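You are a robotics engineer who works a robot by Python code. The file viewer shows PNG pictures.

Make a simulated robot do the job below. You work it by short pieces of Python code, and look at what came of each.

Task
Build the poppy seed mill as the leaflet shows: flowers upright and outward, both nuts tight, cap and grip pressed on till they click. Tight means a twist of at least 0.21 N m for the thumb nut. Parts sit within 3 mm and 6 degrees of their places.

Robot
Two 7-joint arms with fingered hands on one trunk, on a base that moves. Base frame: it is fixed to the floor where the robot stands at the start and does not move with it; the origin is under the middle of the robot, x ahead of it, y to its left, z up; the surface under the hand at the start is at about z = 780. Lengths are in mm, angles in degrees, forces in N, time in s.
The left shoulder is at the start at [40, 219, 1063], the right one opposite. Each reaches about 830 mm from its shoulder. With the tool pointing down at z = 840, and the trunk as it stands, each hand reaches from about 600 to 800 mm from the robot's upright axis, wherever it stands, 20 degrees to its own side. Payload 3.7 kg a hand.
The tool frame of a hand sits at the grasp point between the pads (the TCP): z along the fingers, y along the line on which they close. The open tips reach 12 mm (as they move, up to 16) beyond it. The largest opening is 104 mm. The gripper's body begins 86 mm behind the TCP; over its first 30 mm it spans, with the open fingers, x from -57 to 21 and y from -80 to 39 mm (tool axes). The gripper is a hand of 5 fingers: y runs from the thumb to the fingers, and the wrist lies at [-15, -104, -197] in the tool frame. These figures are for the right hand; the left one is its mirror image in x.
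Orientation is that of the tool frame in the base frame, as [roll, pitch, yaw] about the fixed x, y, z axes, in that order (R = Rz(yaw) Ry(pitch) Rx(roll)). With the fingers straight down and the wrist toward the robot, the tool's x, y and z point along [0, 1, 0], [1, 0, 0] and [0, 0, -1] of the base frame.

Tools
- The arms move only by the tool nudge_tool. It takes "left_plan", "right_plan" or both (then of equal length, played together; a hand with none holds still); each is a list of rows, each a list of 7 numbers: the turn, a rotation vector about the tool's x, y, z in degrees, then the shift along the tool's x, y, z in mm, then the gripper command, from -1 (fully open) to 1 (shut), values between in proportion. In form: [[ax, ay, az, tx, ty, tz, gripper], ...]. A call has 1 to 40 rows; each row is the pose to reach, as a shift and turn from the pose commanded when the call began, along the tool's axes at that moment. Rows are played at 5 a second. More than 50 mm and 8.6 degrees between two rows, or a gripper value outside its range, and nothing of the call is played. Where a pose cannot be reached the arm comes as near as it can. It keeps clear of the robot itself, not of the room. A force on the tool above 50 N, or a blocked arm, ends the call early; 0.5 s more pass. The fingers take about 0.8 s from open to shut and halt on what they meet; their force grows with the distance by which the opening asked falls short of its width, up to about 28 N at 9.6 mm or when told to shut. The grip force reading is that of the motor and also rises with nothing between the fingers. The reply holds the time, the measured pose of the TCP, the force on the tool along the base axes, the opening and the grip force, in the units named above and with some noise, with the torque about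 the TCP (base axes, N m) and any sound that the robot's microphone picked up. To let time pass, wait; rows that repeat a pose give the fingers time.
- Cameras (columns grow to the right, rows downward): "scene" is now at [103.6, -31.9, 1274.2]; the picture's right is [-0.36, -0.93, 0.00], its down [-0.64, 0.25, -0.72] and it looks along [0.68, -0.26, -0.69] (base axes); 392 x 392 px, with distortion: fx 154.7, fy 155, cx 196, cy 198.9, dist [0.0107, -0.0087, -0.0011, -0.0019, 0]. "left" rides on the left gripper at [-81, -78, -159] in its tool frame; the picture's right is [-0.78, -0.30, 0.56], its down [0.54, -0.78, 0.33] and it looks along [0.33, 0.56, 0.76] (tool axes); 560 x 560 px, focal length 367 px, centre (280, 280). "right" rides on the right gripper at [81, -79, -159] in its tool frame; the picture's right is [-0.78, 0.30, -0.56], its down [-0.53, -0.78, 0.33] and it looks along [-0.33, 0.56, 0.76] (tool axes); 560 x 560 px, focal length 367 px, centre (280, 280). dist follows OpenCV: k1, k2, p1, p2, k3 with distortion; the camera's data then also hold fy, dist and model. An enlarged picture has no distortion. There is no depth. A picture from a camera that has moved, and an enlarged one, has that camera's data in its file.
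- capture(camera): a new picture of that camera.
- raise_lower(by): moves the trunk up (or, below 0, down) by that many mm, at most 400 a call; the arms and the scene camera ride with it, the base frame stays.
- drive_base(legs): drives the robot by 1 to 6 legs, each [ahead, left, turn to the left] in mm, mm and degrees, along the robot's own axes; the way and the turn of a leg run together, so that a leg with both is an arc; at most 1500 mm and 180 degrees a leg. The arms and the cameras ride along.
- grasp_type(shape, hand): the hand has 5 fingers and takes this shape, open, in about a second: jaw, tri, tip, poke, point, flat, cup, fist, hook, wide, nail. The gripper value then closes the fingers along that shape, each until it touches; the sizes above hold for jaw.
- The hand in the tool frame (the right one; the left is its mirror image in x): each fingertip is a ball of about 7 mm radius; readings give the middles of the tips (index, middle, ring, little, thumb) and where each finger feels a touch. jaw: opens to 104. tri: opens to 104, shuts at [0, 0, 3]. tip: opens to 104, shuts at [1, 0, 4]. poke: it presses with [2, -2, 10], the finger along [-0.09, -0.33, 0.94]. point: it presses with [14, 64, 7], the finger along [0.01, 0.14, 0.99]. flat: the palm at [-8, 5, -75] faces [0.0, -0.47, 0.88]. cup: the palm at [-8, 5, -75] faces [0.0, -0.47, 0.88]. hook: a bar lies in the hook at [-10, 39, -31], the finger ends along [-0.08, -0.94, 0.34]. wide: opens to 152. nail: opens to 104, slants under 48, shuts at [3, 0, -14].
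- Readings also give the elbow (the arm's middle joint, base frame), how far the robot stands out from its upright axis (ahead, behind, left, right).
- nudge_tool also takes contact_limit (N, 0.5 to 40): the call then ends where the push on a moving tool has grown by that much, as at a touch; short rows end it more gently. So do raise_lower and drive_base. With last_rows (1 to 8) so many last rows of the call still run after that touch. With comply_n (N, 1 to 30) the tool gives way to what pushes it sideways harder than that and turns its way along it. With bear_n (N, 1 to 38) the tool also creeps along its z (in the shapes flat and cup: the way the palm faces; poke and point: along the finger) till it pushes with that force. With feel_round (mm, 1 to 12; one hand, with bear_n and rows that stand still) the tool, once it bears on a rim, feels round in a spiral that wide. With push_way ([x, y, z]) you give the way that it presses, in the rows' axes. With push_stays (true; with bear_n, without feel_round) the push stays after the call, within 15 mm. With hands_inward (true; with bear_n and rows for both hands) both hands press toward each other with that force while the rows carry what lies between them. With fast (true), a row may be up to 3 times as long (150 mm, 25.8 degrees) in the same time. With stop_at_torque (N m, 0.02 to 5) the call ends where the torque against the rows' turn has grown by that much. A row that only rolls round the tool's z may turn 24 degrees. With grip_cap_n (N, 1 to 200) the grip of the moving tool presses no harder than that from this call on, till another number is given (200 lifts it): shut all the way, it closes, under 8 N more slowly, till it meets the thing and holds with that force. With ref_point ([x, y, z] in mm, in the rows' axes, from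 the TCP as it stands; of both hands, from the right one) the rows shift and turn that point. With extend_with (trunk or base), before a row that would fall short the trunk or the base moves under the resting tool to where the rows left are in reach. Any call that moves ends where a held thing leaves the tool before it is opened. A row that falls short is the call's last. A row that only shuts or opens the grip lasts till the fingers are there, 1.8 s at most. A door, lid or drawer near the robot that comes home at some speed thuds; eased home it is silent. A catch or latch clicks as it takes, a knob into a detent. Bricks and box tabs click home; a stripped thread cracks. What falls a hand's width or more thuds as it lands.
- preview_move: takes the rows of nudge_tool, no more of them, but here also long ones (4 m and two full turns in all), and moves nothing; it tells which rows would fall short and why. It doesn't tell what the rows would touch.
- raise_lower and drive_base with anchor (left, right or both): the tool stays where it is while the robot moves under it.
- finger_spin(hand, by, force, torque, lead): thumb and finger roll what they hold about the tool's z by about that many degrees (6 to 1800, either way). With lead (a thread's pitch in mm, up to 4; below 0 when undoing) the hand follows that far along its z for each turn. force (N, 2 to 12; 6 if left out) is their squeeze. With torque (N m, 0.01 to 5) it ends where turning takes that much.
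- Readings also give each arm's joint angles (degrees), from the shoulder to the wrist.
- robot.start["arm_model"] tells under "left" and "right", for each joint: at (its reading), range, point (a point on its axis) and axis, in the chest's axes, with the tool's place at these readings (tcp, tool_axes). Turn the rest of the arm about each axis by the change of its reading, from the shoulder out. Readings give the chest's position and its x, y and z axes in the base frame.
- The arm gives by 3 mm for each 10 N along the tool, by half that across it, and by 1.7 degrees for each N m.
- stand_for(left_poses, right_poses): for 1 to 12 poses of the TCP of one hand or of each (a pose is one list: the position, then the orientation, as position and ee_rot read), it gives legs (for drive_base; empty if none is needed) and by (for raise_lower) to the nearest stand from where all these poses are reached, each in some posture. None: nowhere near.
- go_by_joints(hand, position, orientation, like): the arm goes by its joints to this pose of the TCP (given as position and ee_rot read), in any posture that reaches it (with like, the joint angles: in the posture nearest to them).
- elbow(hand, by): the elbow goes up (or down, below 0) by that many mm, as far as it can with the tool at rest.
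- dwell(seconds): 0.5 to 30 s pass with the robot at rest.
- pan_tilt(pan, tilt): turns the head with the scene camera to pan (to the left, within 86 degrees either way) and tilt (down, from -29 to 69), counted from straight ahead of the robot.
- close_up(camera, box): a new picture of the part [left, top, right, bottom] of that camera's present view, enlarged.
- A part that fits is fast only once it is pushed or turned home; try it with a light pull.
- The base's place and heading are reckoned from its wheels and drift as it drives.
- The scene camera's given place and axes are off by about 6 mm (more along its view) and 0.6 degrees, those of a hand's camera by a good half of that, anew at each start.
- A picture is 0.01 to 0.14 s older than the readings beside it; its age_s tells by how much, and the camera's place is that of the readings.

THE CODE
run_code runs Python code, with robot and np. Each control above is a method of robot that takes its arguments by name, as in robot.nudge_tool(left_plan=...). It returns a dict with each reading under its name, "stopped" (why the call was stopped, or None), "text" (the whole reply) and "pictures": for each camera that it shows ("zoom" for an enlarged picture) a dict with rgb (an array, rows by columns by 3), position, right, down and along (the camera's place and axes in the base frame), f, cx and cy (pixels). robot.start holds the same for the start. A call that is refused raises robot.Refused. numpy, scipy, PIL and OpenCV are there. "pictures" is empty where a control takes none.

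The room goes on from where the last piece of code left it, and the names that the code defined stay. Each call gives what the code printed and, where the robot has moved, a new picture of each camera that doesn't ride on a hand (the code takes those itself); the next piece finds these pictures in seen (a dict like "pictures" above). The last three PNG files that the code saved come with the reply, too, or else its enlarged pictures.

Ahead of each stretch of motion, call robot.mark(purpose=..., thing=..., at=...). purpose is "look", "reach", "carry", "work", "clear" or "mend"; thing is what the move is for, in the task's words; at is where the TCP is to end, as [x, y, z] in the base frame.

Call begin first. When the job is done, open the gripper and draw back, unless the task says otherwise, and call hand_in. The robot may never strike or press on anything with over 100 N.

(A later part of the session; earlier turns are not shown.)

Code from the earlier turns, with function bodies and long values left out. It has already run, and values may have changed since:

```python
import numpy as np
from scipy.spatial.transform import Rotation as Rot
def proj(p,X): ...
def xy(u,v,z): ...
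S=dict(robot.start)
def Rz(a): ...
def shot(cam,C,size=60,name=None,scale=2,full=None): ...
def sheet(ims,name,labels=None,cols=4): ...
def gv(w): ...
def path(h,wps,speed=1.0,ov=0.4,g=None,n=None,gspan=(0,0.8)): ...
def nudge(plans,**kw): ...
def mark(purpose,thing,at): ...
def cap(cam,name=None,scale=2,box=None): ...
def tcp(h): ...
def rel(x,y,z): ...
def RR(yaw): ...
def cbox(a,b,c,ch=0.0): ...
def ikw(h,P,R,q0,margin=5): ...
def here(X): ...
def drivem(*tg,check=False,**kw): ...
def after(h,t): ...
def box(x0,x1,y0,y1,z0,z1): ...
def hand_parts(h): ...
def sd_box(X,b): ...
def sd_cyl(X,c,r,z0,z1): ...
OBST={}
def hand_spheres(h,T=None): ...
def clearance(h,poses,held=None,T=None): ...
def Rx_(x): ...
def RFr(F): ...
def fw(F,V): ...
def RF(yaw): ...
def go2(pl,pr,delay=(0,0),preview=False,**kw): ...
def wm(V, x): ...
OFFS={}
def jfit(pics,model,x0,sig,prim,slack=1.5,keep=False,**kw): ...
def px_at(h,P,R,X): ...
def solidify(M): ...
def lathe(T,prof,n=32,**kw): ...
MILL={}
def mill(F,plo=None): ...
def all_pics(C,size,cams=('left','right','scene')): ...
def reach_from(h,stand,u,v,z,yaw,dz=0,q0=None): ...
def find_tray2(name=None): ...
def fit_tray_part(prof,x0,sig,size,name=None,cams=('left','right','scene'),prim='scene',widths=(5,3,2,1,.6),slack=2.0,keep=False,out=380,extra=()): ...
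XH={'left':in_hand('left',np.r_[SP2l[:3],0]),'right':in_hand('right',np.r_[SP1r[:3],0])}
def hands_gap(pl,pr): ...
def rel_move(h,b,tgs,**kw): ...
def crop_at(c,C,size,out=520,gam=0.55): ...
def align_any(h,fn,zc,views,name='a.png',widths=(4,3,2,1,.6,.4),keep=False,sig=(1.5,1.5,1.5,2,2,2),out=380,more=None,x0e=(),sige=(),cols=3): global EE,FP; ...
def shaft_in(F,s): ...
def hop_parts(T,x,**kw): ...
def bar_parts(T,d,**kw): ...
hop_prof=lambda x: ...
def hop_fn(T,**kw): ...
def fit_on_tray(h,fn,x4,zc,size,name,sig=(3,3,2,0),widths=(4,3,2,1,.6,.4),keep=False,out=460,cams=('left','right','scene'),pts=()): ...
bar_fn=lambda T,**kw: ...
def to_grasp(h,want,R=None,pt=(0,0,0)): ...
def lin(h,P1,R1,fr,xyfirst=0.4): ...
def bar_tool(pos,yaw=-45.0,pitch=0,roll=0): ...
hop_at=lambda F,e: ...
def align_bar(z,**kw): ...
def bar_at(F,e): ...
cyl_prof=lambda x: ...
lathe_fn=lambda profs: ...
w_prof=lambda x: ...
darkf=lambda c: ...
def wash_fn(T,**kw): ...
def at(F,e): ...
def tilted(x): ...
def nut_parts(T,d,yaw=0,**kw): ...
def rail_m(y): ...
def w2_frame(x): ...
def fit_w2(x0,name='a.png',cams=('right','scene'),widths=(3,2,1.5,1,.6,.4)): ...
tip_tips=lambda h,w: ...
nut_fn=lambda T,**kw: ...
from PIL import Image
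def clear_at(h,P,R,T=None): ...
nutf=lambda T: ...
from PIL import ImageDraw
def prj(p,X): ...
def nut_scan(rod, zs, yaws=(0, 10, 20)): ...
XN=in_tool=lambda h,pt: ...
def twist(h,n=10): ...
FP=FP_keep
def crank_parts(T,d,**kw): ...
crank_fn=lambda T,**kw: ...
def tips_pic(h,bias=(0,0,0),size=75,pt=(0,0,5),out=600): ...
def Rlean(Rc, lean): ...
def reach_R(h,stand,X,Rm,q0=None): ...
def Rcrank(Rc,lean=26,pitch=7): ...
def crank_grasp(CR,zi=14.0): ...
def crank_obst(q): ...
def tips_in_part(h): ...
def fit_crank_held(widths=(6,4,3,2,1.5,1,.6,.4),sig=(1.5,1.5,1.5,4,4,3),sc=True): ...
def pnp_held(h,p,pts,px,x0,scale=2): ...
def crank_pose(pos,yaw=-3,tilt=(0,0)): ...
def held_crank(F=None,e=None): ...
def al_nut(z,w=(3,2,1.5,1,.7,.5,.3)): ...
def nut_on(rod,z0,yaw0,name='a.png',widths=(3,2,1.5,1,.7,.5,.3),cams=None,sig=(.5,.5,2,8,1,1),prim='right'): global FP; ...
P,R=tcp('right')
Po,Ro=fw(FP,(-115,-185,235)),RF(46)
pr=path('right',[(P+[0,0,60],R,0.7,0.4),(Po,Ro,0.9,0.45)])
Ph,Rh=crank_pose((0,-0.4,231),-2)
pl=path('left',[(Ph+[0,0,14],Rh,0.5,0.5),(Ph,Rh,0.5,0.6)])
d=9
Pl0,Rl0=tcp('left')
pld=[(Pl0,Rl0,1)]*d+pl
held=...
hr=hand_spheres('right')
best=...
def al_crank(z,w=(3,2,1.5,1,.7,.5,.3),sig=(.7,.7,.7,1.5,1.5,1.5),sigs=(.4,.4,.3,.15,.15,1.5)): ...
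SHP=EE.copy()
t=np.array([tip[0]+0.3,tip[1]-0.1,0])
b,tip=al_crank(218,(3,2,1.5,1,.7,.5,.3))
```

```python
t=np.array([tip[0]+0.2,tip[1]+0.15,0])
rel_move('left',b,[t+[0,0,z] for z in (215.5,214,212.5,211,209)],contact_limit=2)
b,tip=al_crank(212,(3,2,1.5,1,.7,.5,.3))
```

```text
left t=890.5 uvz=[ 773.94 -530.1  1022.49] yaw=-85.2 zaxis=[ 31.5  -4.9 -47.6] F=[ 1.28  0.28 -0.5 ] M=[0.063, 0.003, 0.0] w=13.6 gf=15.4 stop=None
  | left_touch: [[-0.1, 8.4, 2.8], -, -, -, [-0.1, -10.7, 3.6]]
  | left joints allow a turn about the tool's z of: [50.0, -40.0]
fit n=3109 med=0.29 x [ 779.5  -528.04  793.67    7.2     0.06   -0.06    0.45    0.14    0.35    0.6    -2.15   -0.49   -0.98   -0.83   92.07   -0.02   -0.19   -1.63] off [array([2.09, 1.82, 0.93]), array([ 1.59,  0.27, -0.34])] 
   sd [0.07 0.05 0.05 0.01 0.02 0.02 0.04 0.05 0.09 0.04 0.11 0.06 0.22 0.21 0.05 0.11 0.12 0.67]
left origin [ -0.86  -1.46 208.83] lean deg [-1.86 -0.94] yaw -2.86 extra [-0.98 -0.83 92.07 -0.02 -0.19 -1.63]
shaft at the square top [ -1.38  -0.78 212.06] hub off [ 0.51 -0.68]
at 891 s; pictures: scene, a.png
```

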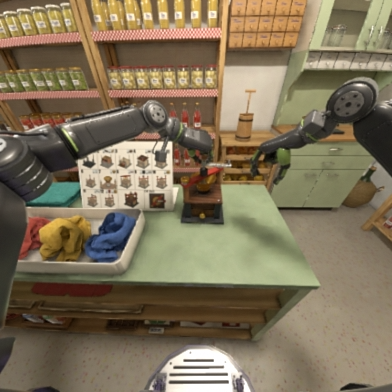

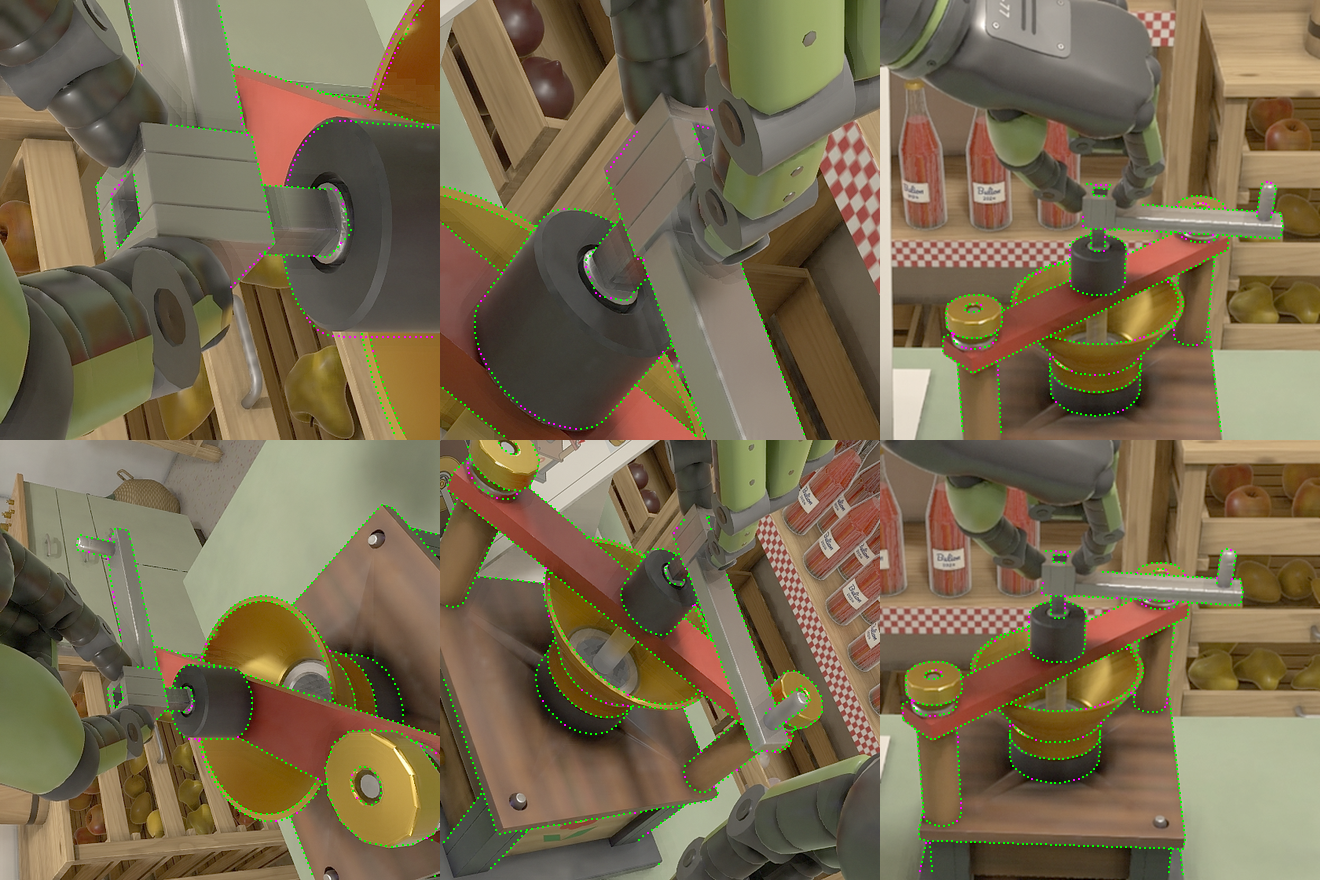

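```python
t=np.array([b[0]+0.9,b[1]+0.5,0])
rel_move('left',b,[t+[0,0,z] for z in (206.5,203,199.5,196.5,194.3,192.8,191.6)],contact_limit=4)
b,tip=al_crank(203,(3,2,1.5,1,.7,.5,.3))
```

```text
left t=892.4 uvz=[ 775.22 -528.4  1007.52] yaw=-85.1 zaxis=[ 31.7  -5.  -47.5] F=[0.28 0.11 2.3 ] M=[0.007, -0.019, 0.03] w=14.4 gf=16.5 stop=None
  | left_touch: [[-1.5, 10.1, 3.0], -, -, -, [-0.2, -8.9, 2.4]]
  | left joints allow a turn about the tool's z of: [50.0, -40.0]
fit n=2998 med=0.29 x [ 779.34 -527.62  793.32    7.32    0.14   -0.07   -0.46    1.37   -0.21    0.97    0.83    0.72   -0.7    -1.02   92.85   -0.02   -0.2    -2.41] off [array([2.47, 1.69, 1.02]), array([ 1.82, -0.16,  0.09])] 
   sd [0.06 0.04 0.05 0.02 0.02 0.02 0.04 0.05 0.09 0.05 0.13 0.06 0.25 0.24 0.05 0.11 0.11 1.28]
left origin [  0.07  -1.42 194.37] lean deg [-1.2  -1.72] yaw -2.11 extra [-0.7  -1.02 92.85 -0.02 -0.2  -2.41]
shaft at the square top [ -1.11  -0.99 212.84] hub off [ 1.18 -0.43]
at 893 s; pictures: scene, a.png
```

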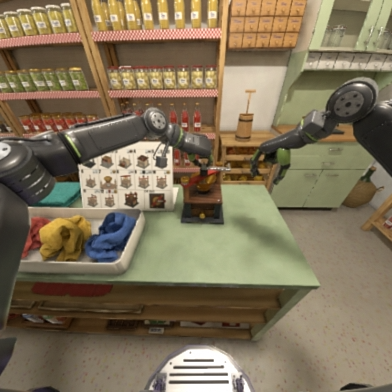

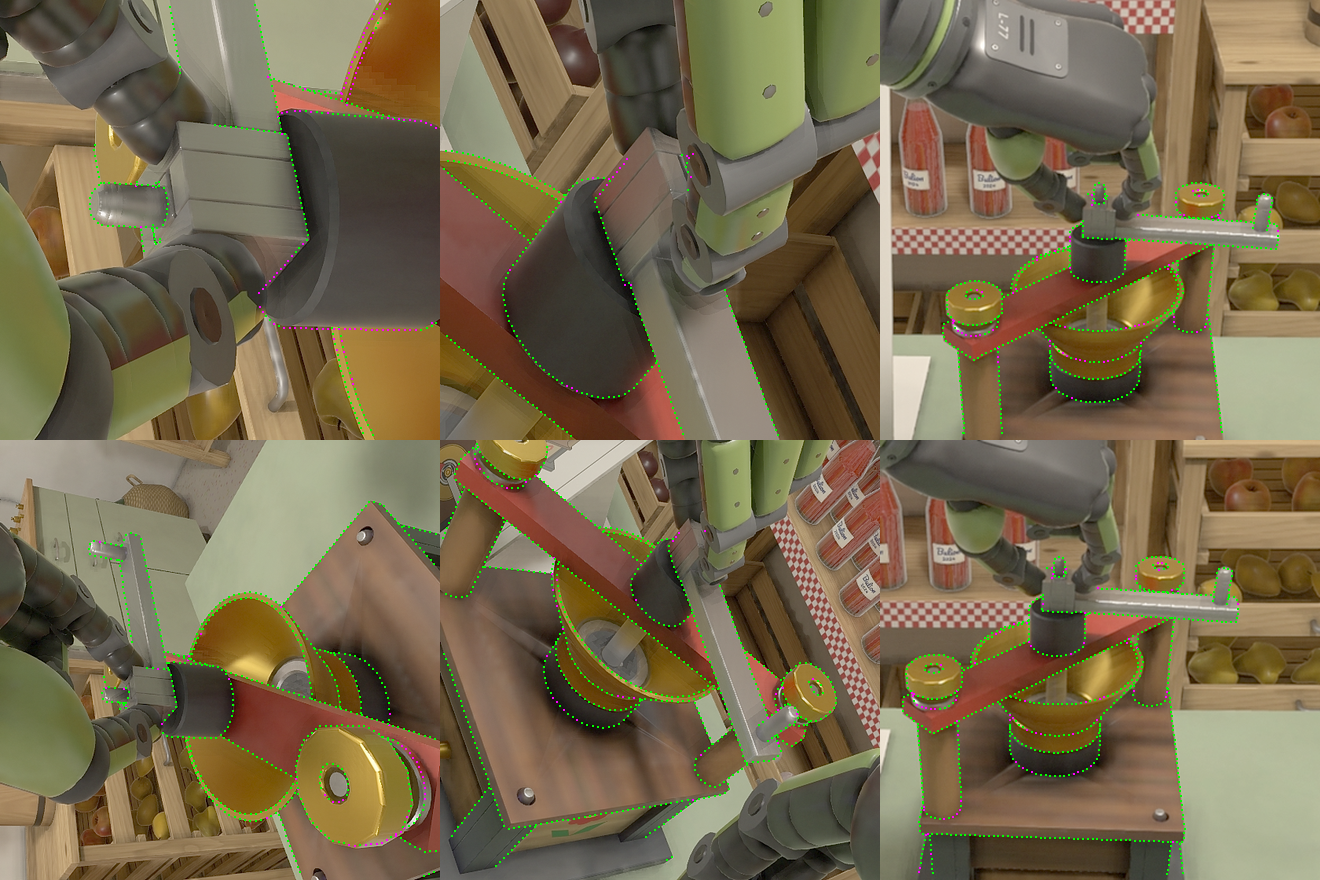

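```python
P,R=tcp('left'); mark('work','crank',P-[0,0,1.5])
pw=(R.T@np.array([0,0,-1.])).tolist()
nudge({'left':[[0,0,0,0,0,0,1.0]]*5},bear_n=7,push_way=pw)
b,tip=al_crank(203,(2,1.5,1,.7,.5,.3))
W=Image.new('RGB',(1500,500))
for i,c in enumerate(('left','right','scene')): W.paste(crop_at(c,fw(FP,[0,0,203]),50,500,0.6),(500*i,0))
W.save('t.png')
```

```text
left t=894.0 uvz=[ 775.99 -529.2  1006.81] yaw=-85.1 zaxis=[ 31.8  -5.  -47.4] F=[-1.92 -0.31  4.  ] M=[-0.009, 0.05, -0.02] w=14.3 gf=15.3 stop=None
  | left_mean force: [0.15, 0.03, 4.52]
  | left_touch: [[0.9, 8.6, 2.9], -, -, -, [-0.8, -9.9, 3.4]]
  | right_mean force: [0.06, -0.12, 0.24]
  | left joints allow a turn about the tool's z of: [50.0, -40.0]
fit n=3036 med=0.31 x [ 780.62 -528.73  793.59    7.35    0.14   -0.1     1.16   -0.04   -0.25   -1.09    0.58    0.4    -0.46   -0.87   92.73   -0.12   -0.07   -2.09] off [array([1.16, 2.77, 0.8 ]), array([ 0.58,  0.93, -0.19])] 
   sd [0.06 0.04 0.05 0.01 0.02 0.02 0.04 0.05 0.09 0.05 0.11 0.06 0.25 0.24 0.05 0.11 0.11 1.15]
left origin [  0.42  -1.16 194.22] lean deg [-0.69 -0.52] yaw -1.69 extra [-0.46 -0.87 92.73 -0.12 -0.07 -2.09]
shaft at the square top [ -0.61  -0.62 212.73] hub off [ 1.03 -0.54]
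at 894 s; pictures: scene, a.png, t.png
```

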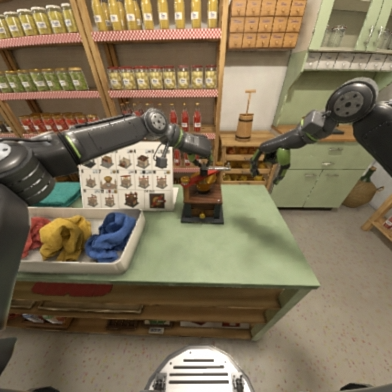

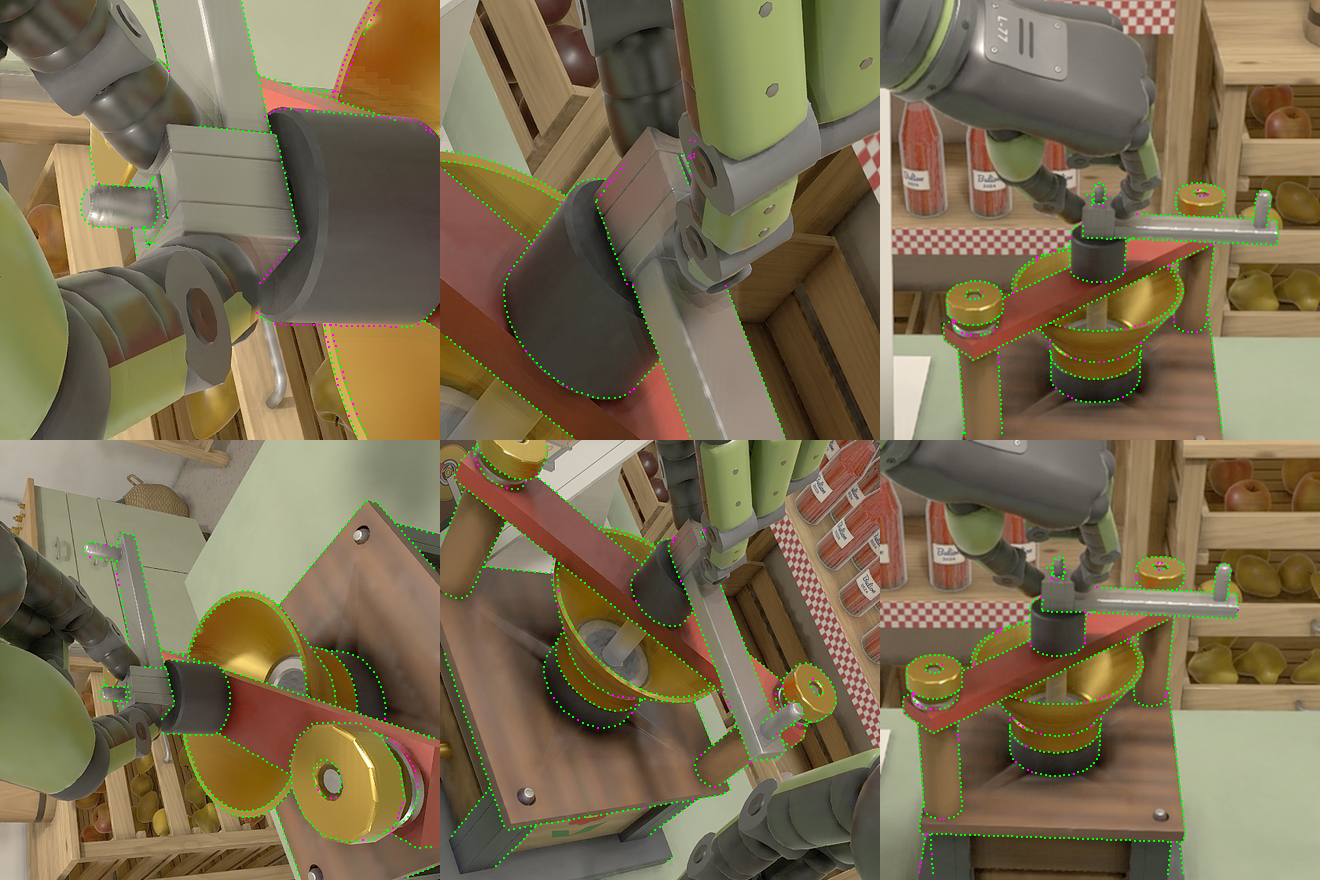

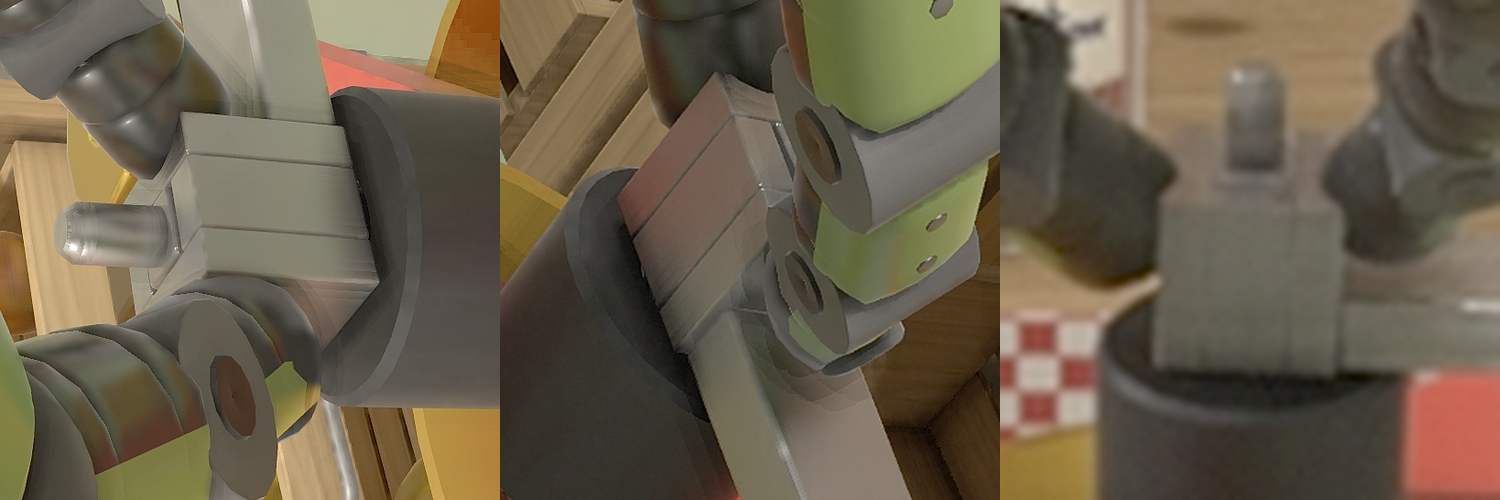

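```python
P,R=tcp('left'); up=(R.T@np.array([0,0,1.5])).tolist()
mark('clear','crank',P)
nudge({'left':[[0,0,0,*up,gv(34)]]})
SHP=EE.copy()
def crank_in(F,c,**kw):
    A=Rot.from_rotvec(np.radians([c[3],c[4],0])).as_matrix()@Rz(c[5]); return crank_fn(lambda V:fw(F,np.array(V,float)@A.T+c[:3]),**kw)
def fit_crank(c0,widths=(3,2,1.5,1,.7,.5,.3),sig=(.7,.7,.7,1.5,1.5,2),prim='left',name='a.png'):
    global FP
    HP=hand_parts('left')+hand_parts('right'); old=MILL.pop('crank',None)
    pics=all_pics(fw(FP,[0,-45,205]),130)+all_pics(fw(FP,[0,-10,150]),240)
    x=jfit(pics,lambda x:solidify(mill(x[:6])+crank_in(x[:6],x[6:])+HP),np.r_[FP[:4],0,0,c0],np.r_[3,3,2,.5,.15,.15,sig],prim,slack=3,name=name,widths=widths,size=440,cols=3)
    FP=x[:6].copy(); c=x[6:].copy(); MILL['crank']=lambda F:crank_in(F,c); print('crank',np.round(c,2)); return c
CK=fit_crank([0.2,-1.1,194.2,1.0,0,-2])
Pl=rel(480,230,1060); Pr=rel(465,-235,1040); P,R=tcp('left')
def crank_sd(X):
    Y=(X-CK[:3])@Rz(CK[5]); return np.minimum(np.minimum(sd_box(Y,box(-8,8,-100,0,0,8)),sd_box(Y,box(-9,9,-9,9,0,18))),sd_cyl(Y,(0,-90),4,0,28))
OBST['crank']=crank_sd
pl=path('left',[(P+[0,0,50],R,0.7,0.4),(Pl,RR(-55),1.0,0.45)]); pr=path('right',[(Pr,RR(30),0.6)])
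print(len(pl),len(pr),hands_gap(pl,pr)); clearance('left',pl); clearance('right',pr); go2(pl,pr,preview=True)
```

```text
left t=894.6 uvz=[ 775.86 -528.43 1004.49] yaw=-85.0 zaxis=[ 31.5  -5.  -47.6] F=[-0.38  0.71  2.1 ] M=[-0.021, -0.029, -0.01] w=19.3 gf=0.0 stop=None
  | left_touch: [[-1.7, 17.3, 11.6], -, -, -, -]
  | left joints allow a turn about the tool's z of: [50.0, -40.0]
fit n=3319 med=0.31 x [ 779.77 -528.25  794.17    7.32    0.07   -0.04    0.2    -1.56  194.32    2.01   -0.39   -1.13] off [array([1.91, 2.17, 0.3 ]), array([ 0.86,  0.29, -0.4 ])] 
   sd [0.05 0.03 0.04 0.02 0.01 0.02 0.09 0.04 0.06 0.04 0.13 0.06]
crank [  0.2   -1.56 194.32   2.01  -0.39  -1.13]
13 4 121.2
clearance {('hand', 'shaft'): (1.8, 1), ('hand', 'bar'): (32.0, 1), ('hand', 'collar'): (9.2, 1), ('hand', 'crank'): (-2.1, 1)}
clearance {}
13 every row is in reach
at 895 s; pictures: scene, a.png
```

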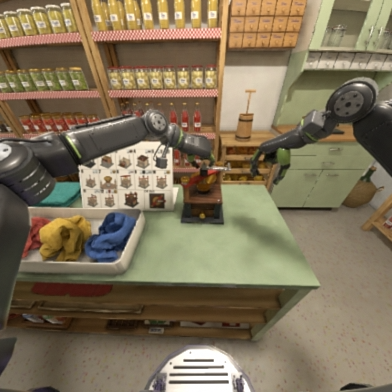

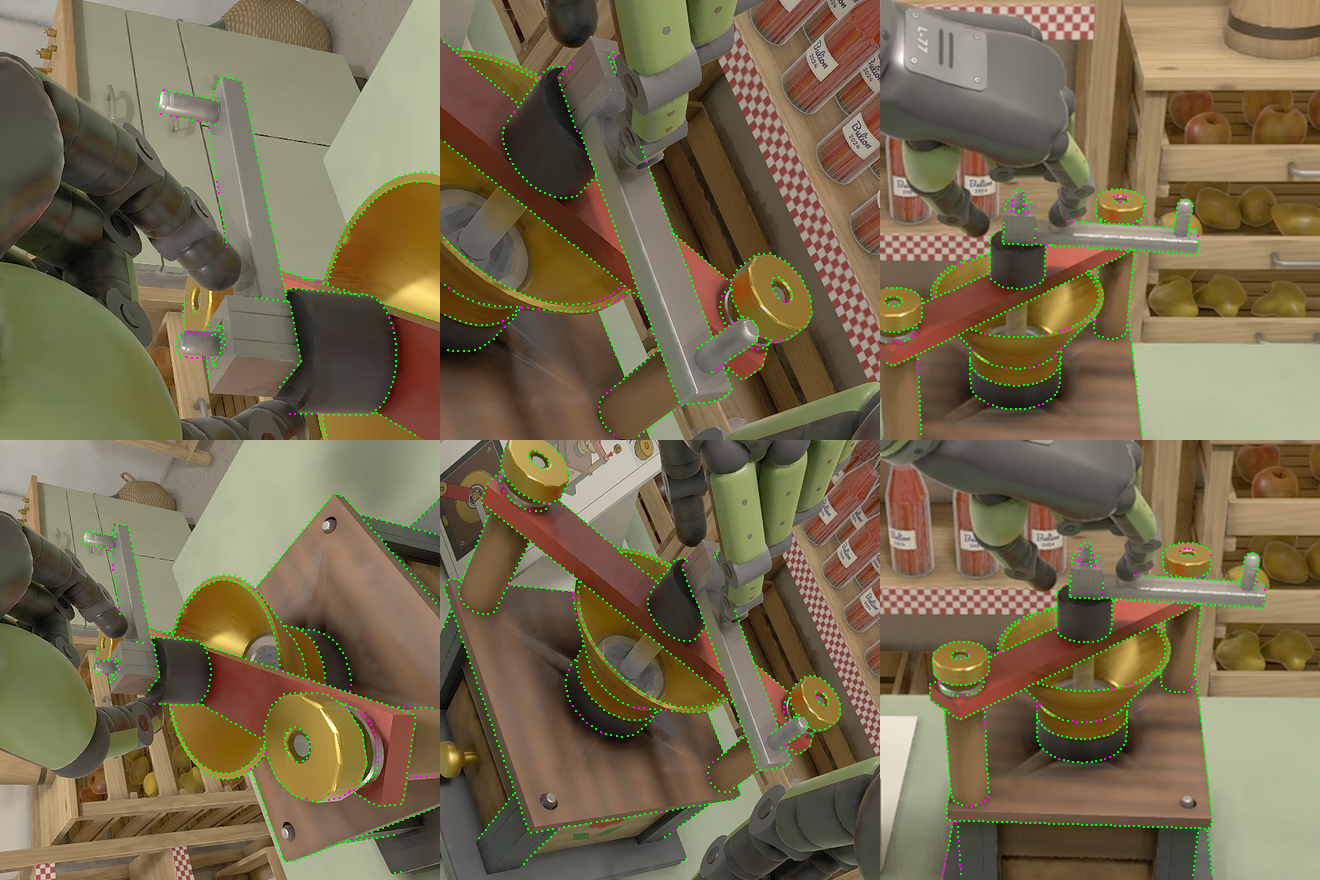

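```python
mark('clear','crank',Pl)
go2(pl,pr)
CK=fit_crank(CK,prim='scene')
for st in ((42,680,0),(20,640,0),(45,720,0)):
    print(st,[reach_from('right',st,714,684,830,y)[1] for y in (15,30,45)],reach_from('left',st,437,563,805,-90))
tg=(38,690,0); drivem(tg,check=True)
```

```text
left t=898.4 uvz=[ 580.92 -306.37 1060.29] yaw=-44.1 zaxis=[  0.2   0.2 -57.3] F=[0.82 0.64 0.2 ] M=[-0.001, 0.032, 0.0] w=34.8 gf=0.0 stop=None
right t=898.4 uvz=[ 653.73 -766.07 1041.38] yaw=41.2 zaxis=[ -0.    0.1 -57.3] F=[-0.05  0.41 -0.2 ] M=[-0.015, -0.017, -0.01] w=47.8 gf=0.2 stop=None
  | left joints allow a turn about the tool's z of: [80.0, -180.0]
  | right joints allow a turn about the tool's z of: [160.0, -110.0]
fit n=3651 med=0.33 x [ 779.9  -528.04  794.19    7.26    0.22   -0.02   -0.62   -0.9   194.85    2.     -0.11   -1.1 ] off [array([-1.1 , -1.6 , -0.74]), array([0.69, 0.79, 1.59])] 
   sd [0.19 0.04 0.11 0.02 0.02 0.02 0.05 0.03 0.04 0.03 0.11 0.04]
crank [ -0.62  -0.9  194.85   2.    -0.11  -1.1 ]
(42, 680, 0) [np.float64(0.0), np.float64(0.0), np.float64(0.0)] ([105.0, 8.0, -117.0, 95.0, 116.0, -29.0, -19.0], np.float64(0.0))
(20, 640, 0) [np.float64(0.0), np.float64(0.0), np.float64(6.0)] ([103.0, 15.0, -116.0, 95.0, 119.0, -32.0, -27.0], np.float64(0.0))
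(45, 720, 0) [np.float64(0.0), np.float64(0.0), np.float64(0.0)] ([104.0, 1.0, -116.0, 90.0, 116.0, -29.0, -16.0], np.float64(0.0))
legs [[12.2, 1336.1, -2.0]] umax 49
at 898 s; pictures: scene, a.png
```

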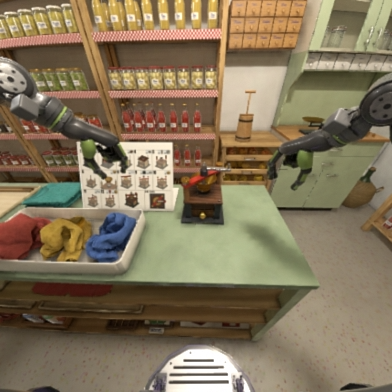

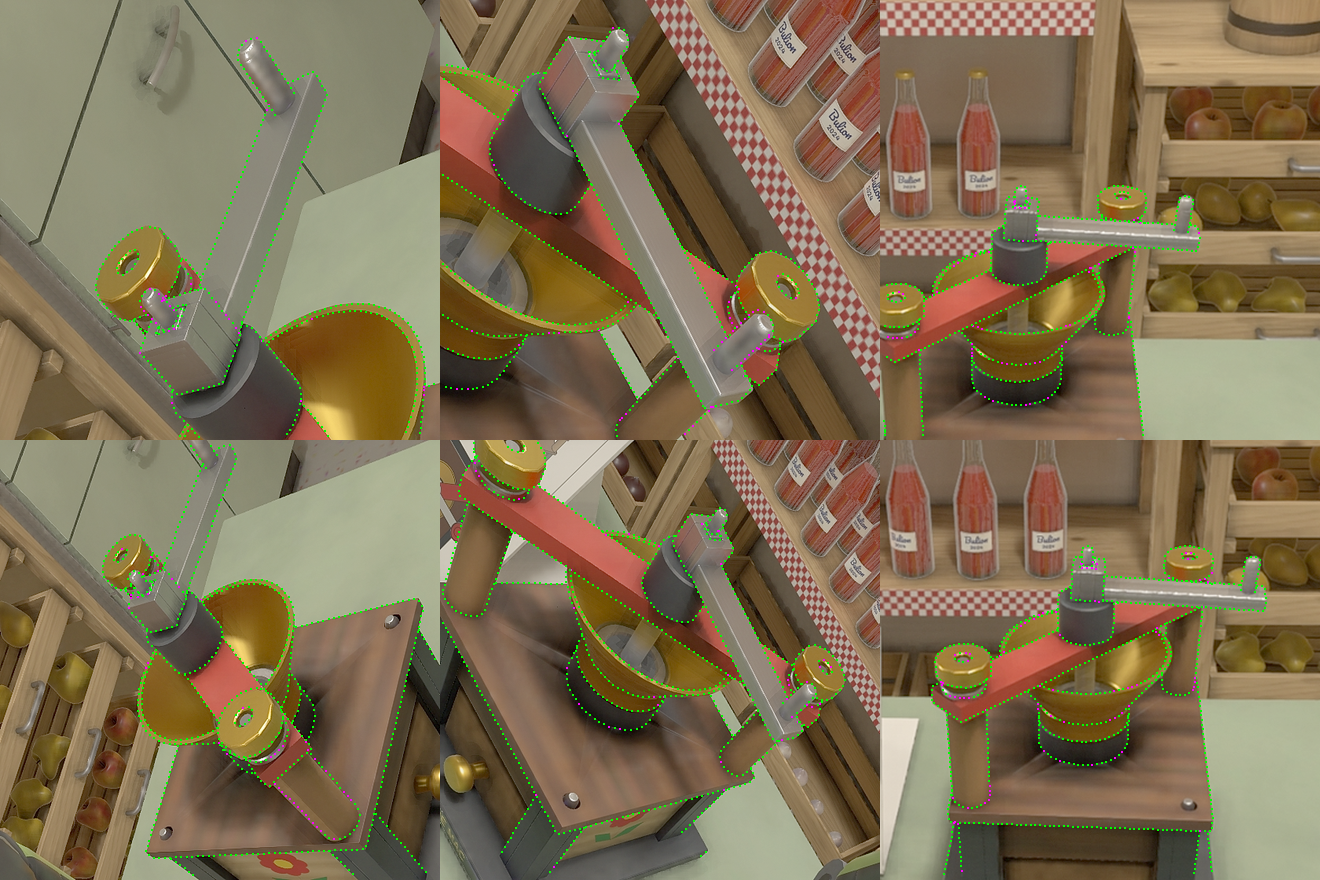

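```python
z=robot.close_up(camera='scene',box=[108,160,180,215])['pictures']['zoom']
Image.fromarray(z['rgb']).resize((1300,int(1300*z['rgb'].shape[0]/z['rgb'].shape[1])),Image.LANCZOS).save('t.png')
p=cap('left'); Image.fromarray(p['rgb']).resize((840,840)).save('l.png')
```

```text
at 898 s; pictures: t.png, l.png
```

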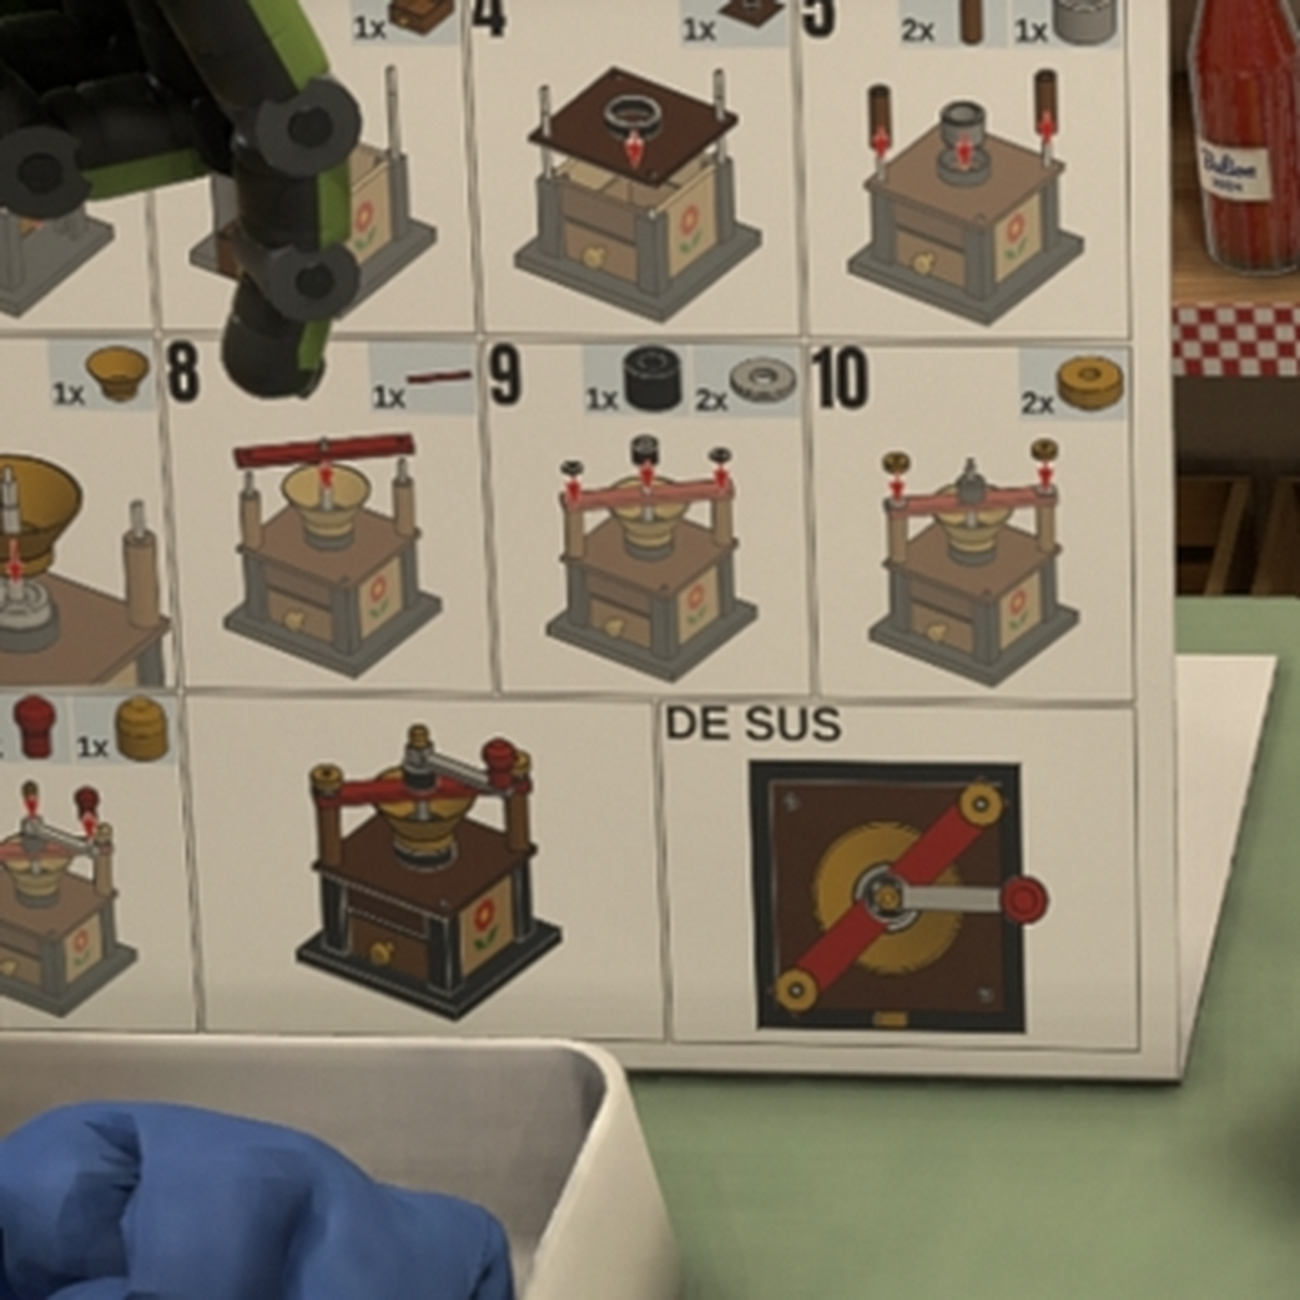

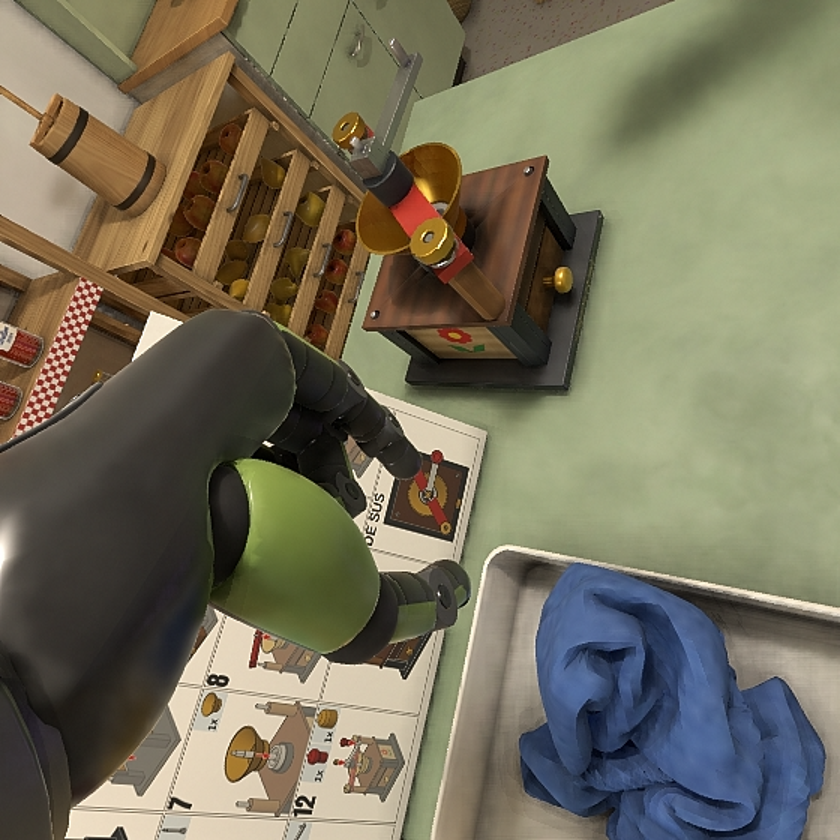

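```python
mark('reach','cap and grip',after('left',tg))
drivem(tg)
find_tray2()
pc=shot('scene',here(xy(437,563,792)),60); pg=shot('scene',here(xy(714,684,805)),80)
W=Image.new('RGB',(1400,700)); W.paste(crop_at('scene',here(xy(440,560,792)),80,700,0.7),(0,0)); W.paste(crop_at('scene',here(xy(714,684,805)),100,700,0.7),(700,0)); W.save('t.png')
```

```text
legs [[12.2, 1336.1, -2.0]] umax 49
-> [ 16.26 662.47   1.8 ] t 905.2 stopped None
tray 0.78 -1.5 [ 14.9 -10.6]
tray 0.78 -0.1 [ 0.  -0.1]
base on map [ 36.47 668.56   0.2 ]
at 905 s; pictures: scene, t.png
```

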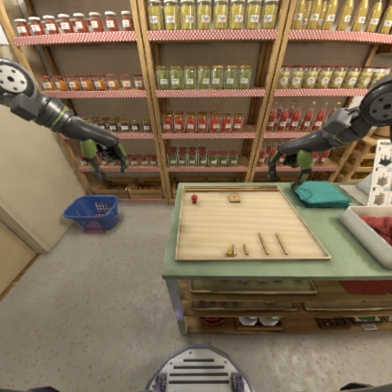

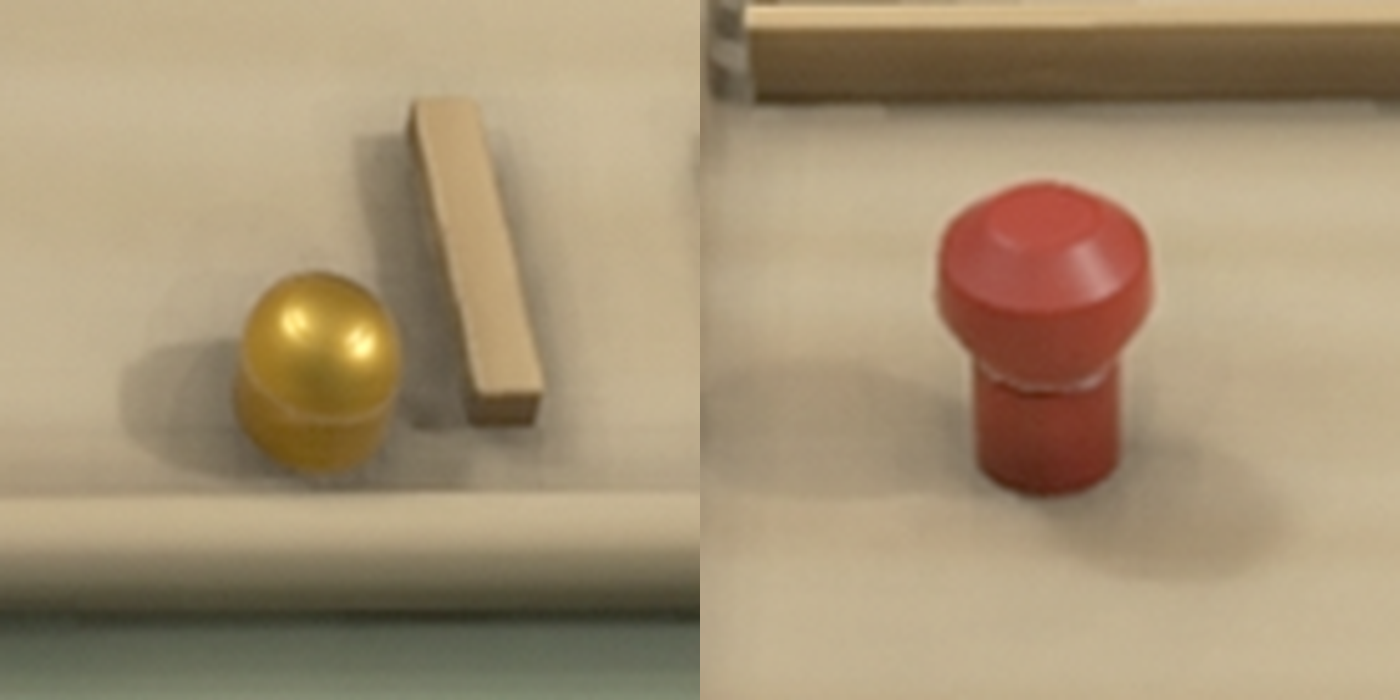

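```python
gprof=lambda d:[[(d[0]-.6,0),(d[0],.6),(d[0],d[1])],[(d[0],d[1]),(d[2],d[3]),(d[2],d[4]),(d[5],d[6])]]
xg=fit_tray_part(lambda x:gprof(x[3:]),[714,684,783.5,10.3,20,15.3,33,38,8,46],[4,4,.01,1,3,1,3,3,2,3],80,'g.png',widths=(8,6,4,3,2,1.2,.7),out=500)
def cprof(d):
    r,z1,z2,z3,rt=d; t=np.linspace(0,np.pi/2,6)
    return [[(r-.6,0),(r,.6),(r,z1)],[(r,z1)]+[(rt+(r-rt)*np.cos(a),z2+(z3-z2)*np.sin(a)) for a in t]]
xc=fit_tray_part(lambda x:cprof(x[3:]),[437,563,783.5,9,11,15,22,3],[4,4,.01,1,.01,2,3,1.5],60,'c.png',widths=(6,4,3,2,1.2,.7),out=500)
```

```text
fit n=255 med=0.41 x [717.04 685.26 783.5   10.75  20.66  15.12  28.51  37.66   7.39  44.45] off [array([-1.6 , -0.05,  1.4 ]), array([ 0.61,  0.17, -0.07])] 
   sd [0.23 0.11 0.01 0.04 0.1  0.05 0.17 0.13 1.69 1.41]
fit n=235 med=0.53 x [438.4  564.18 783.5    8.81  11.    10.88  18.96   1.96] off [array([-1.22,  1.34,  2.55]), array([ 1.09,  0.04, -1.55])] 
   sd [0.11 0.09 0.01 0.03 0.01 0.12 0.56 0.97]
at 905 s; pictures: g.png, c.png
```

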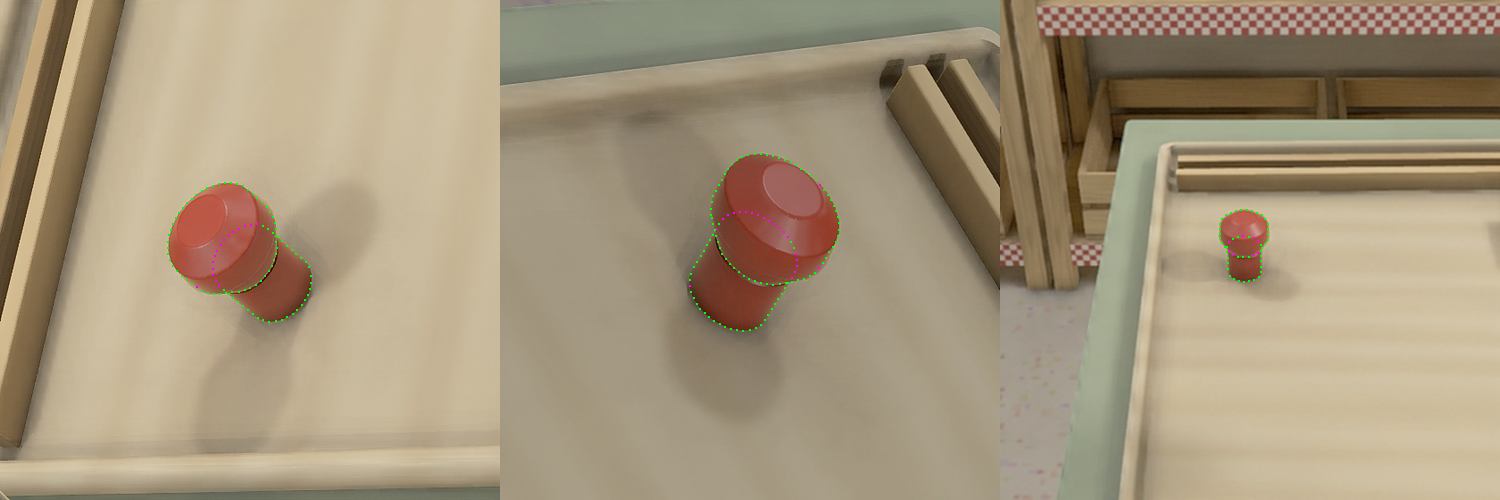

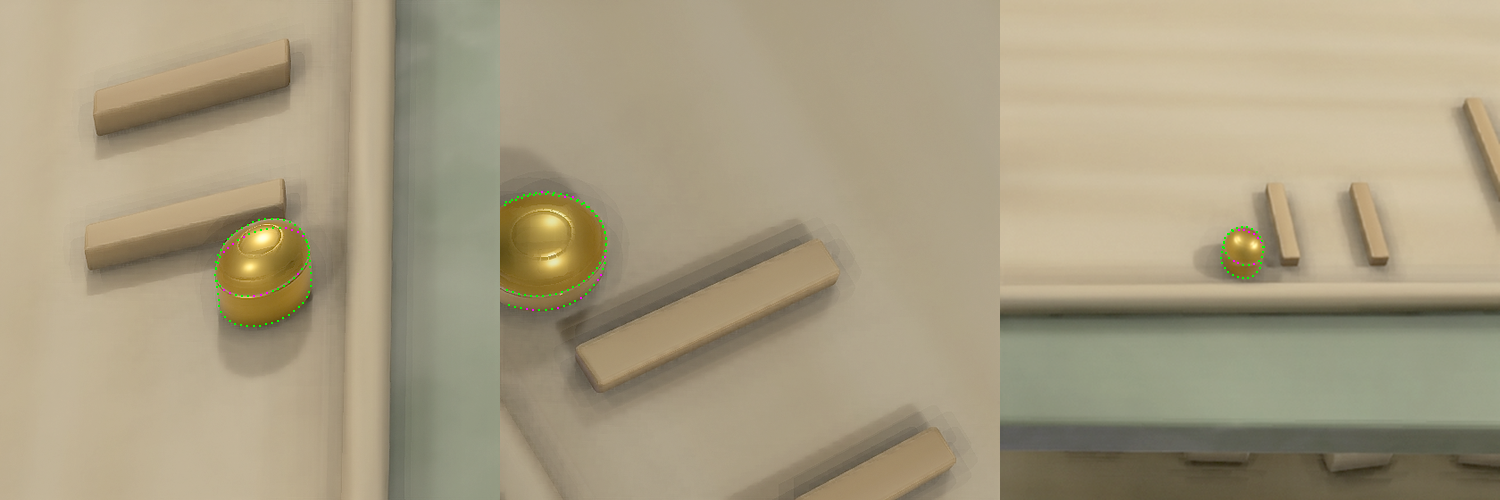

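```python
HP=hand_parts('left')+hand_parts('right'); CAPD=xc[3:].copy(); CAP=np.r_[xc[:3],0]
pics=all_pics(here(xy(445,550,790)),80)
def mod(x):
    T=lambda V:wm(V,np.r_[x[0],x[1],783.5,x[2]])
    return solidify([dict(V=T(cbox(x[3],x[4],x[5],0.4)+[0,0,x[5]/2]),solid=True)]+[lathe(lambda V:wm(V,np.r_[x[6],x[7],783.5,0]),pr,grp='p') for pr in cprof(CAPD)]+HP)
xs=jfit(pics,mod,np.array([456,543,0,44,8,7,xc[0],xc[1]]),np.array([4,3,1,4,1,2,.5,.5]),'scene',slack=2,keep=True,name='c.png',widths=(5,4,3,2,1.2,.7),size=520)
ims=[]
for p in pics:
    k=520/p['rgb'].shape[0]; im=Image.fromarray((255*(p['rgb']/255)**.6).astype(np.uint8)).resize((520,520)); d=ImageDraw.Draw(im); o=OFFS.get(('scene',p['cam']),np.zeros(3))
    for (u_,z_),c in (((424,783.5),(255,0,0)),((420,793),(0,0,255)),((414,797),(0,160,0)),((410,793),(255,0,255))):
        q=proj(p,np.array([here(xy(u_,v_,z_))+o for v_ in (520,600)]))*k; d.line([tuple(q[0]),tuple(q[1])],fill=c)
    ims.append(im)
sheet(ims,'t.png',cols=3)
```

```text
fit n=441 med=0.47 x [454.93 542.85   0.02  39.77   6.49   8.79 438.46 563.78] off [array([-1.44,  1.86,  2.73]), array([ 1.13,  0.97, -3.37])] 
   sd [0.11 0.07 0.1  0.1  0.06 0.1  0.1  0.07]
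at 905 s; pictures: c.png, t.png
```

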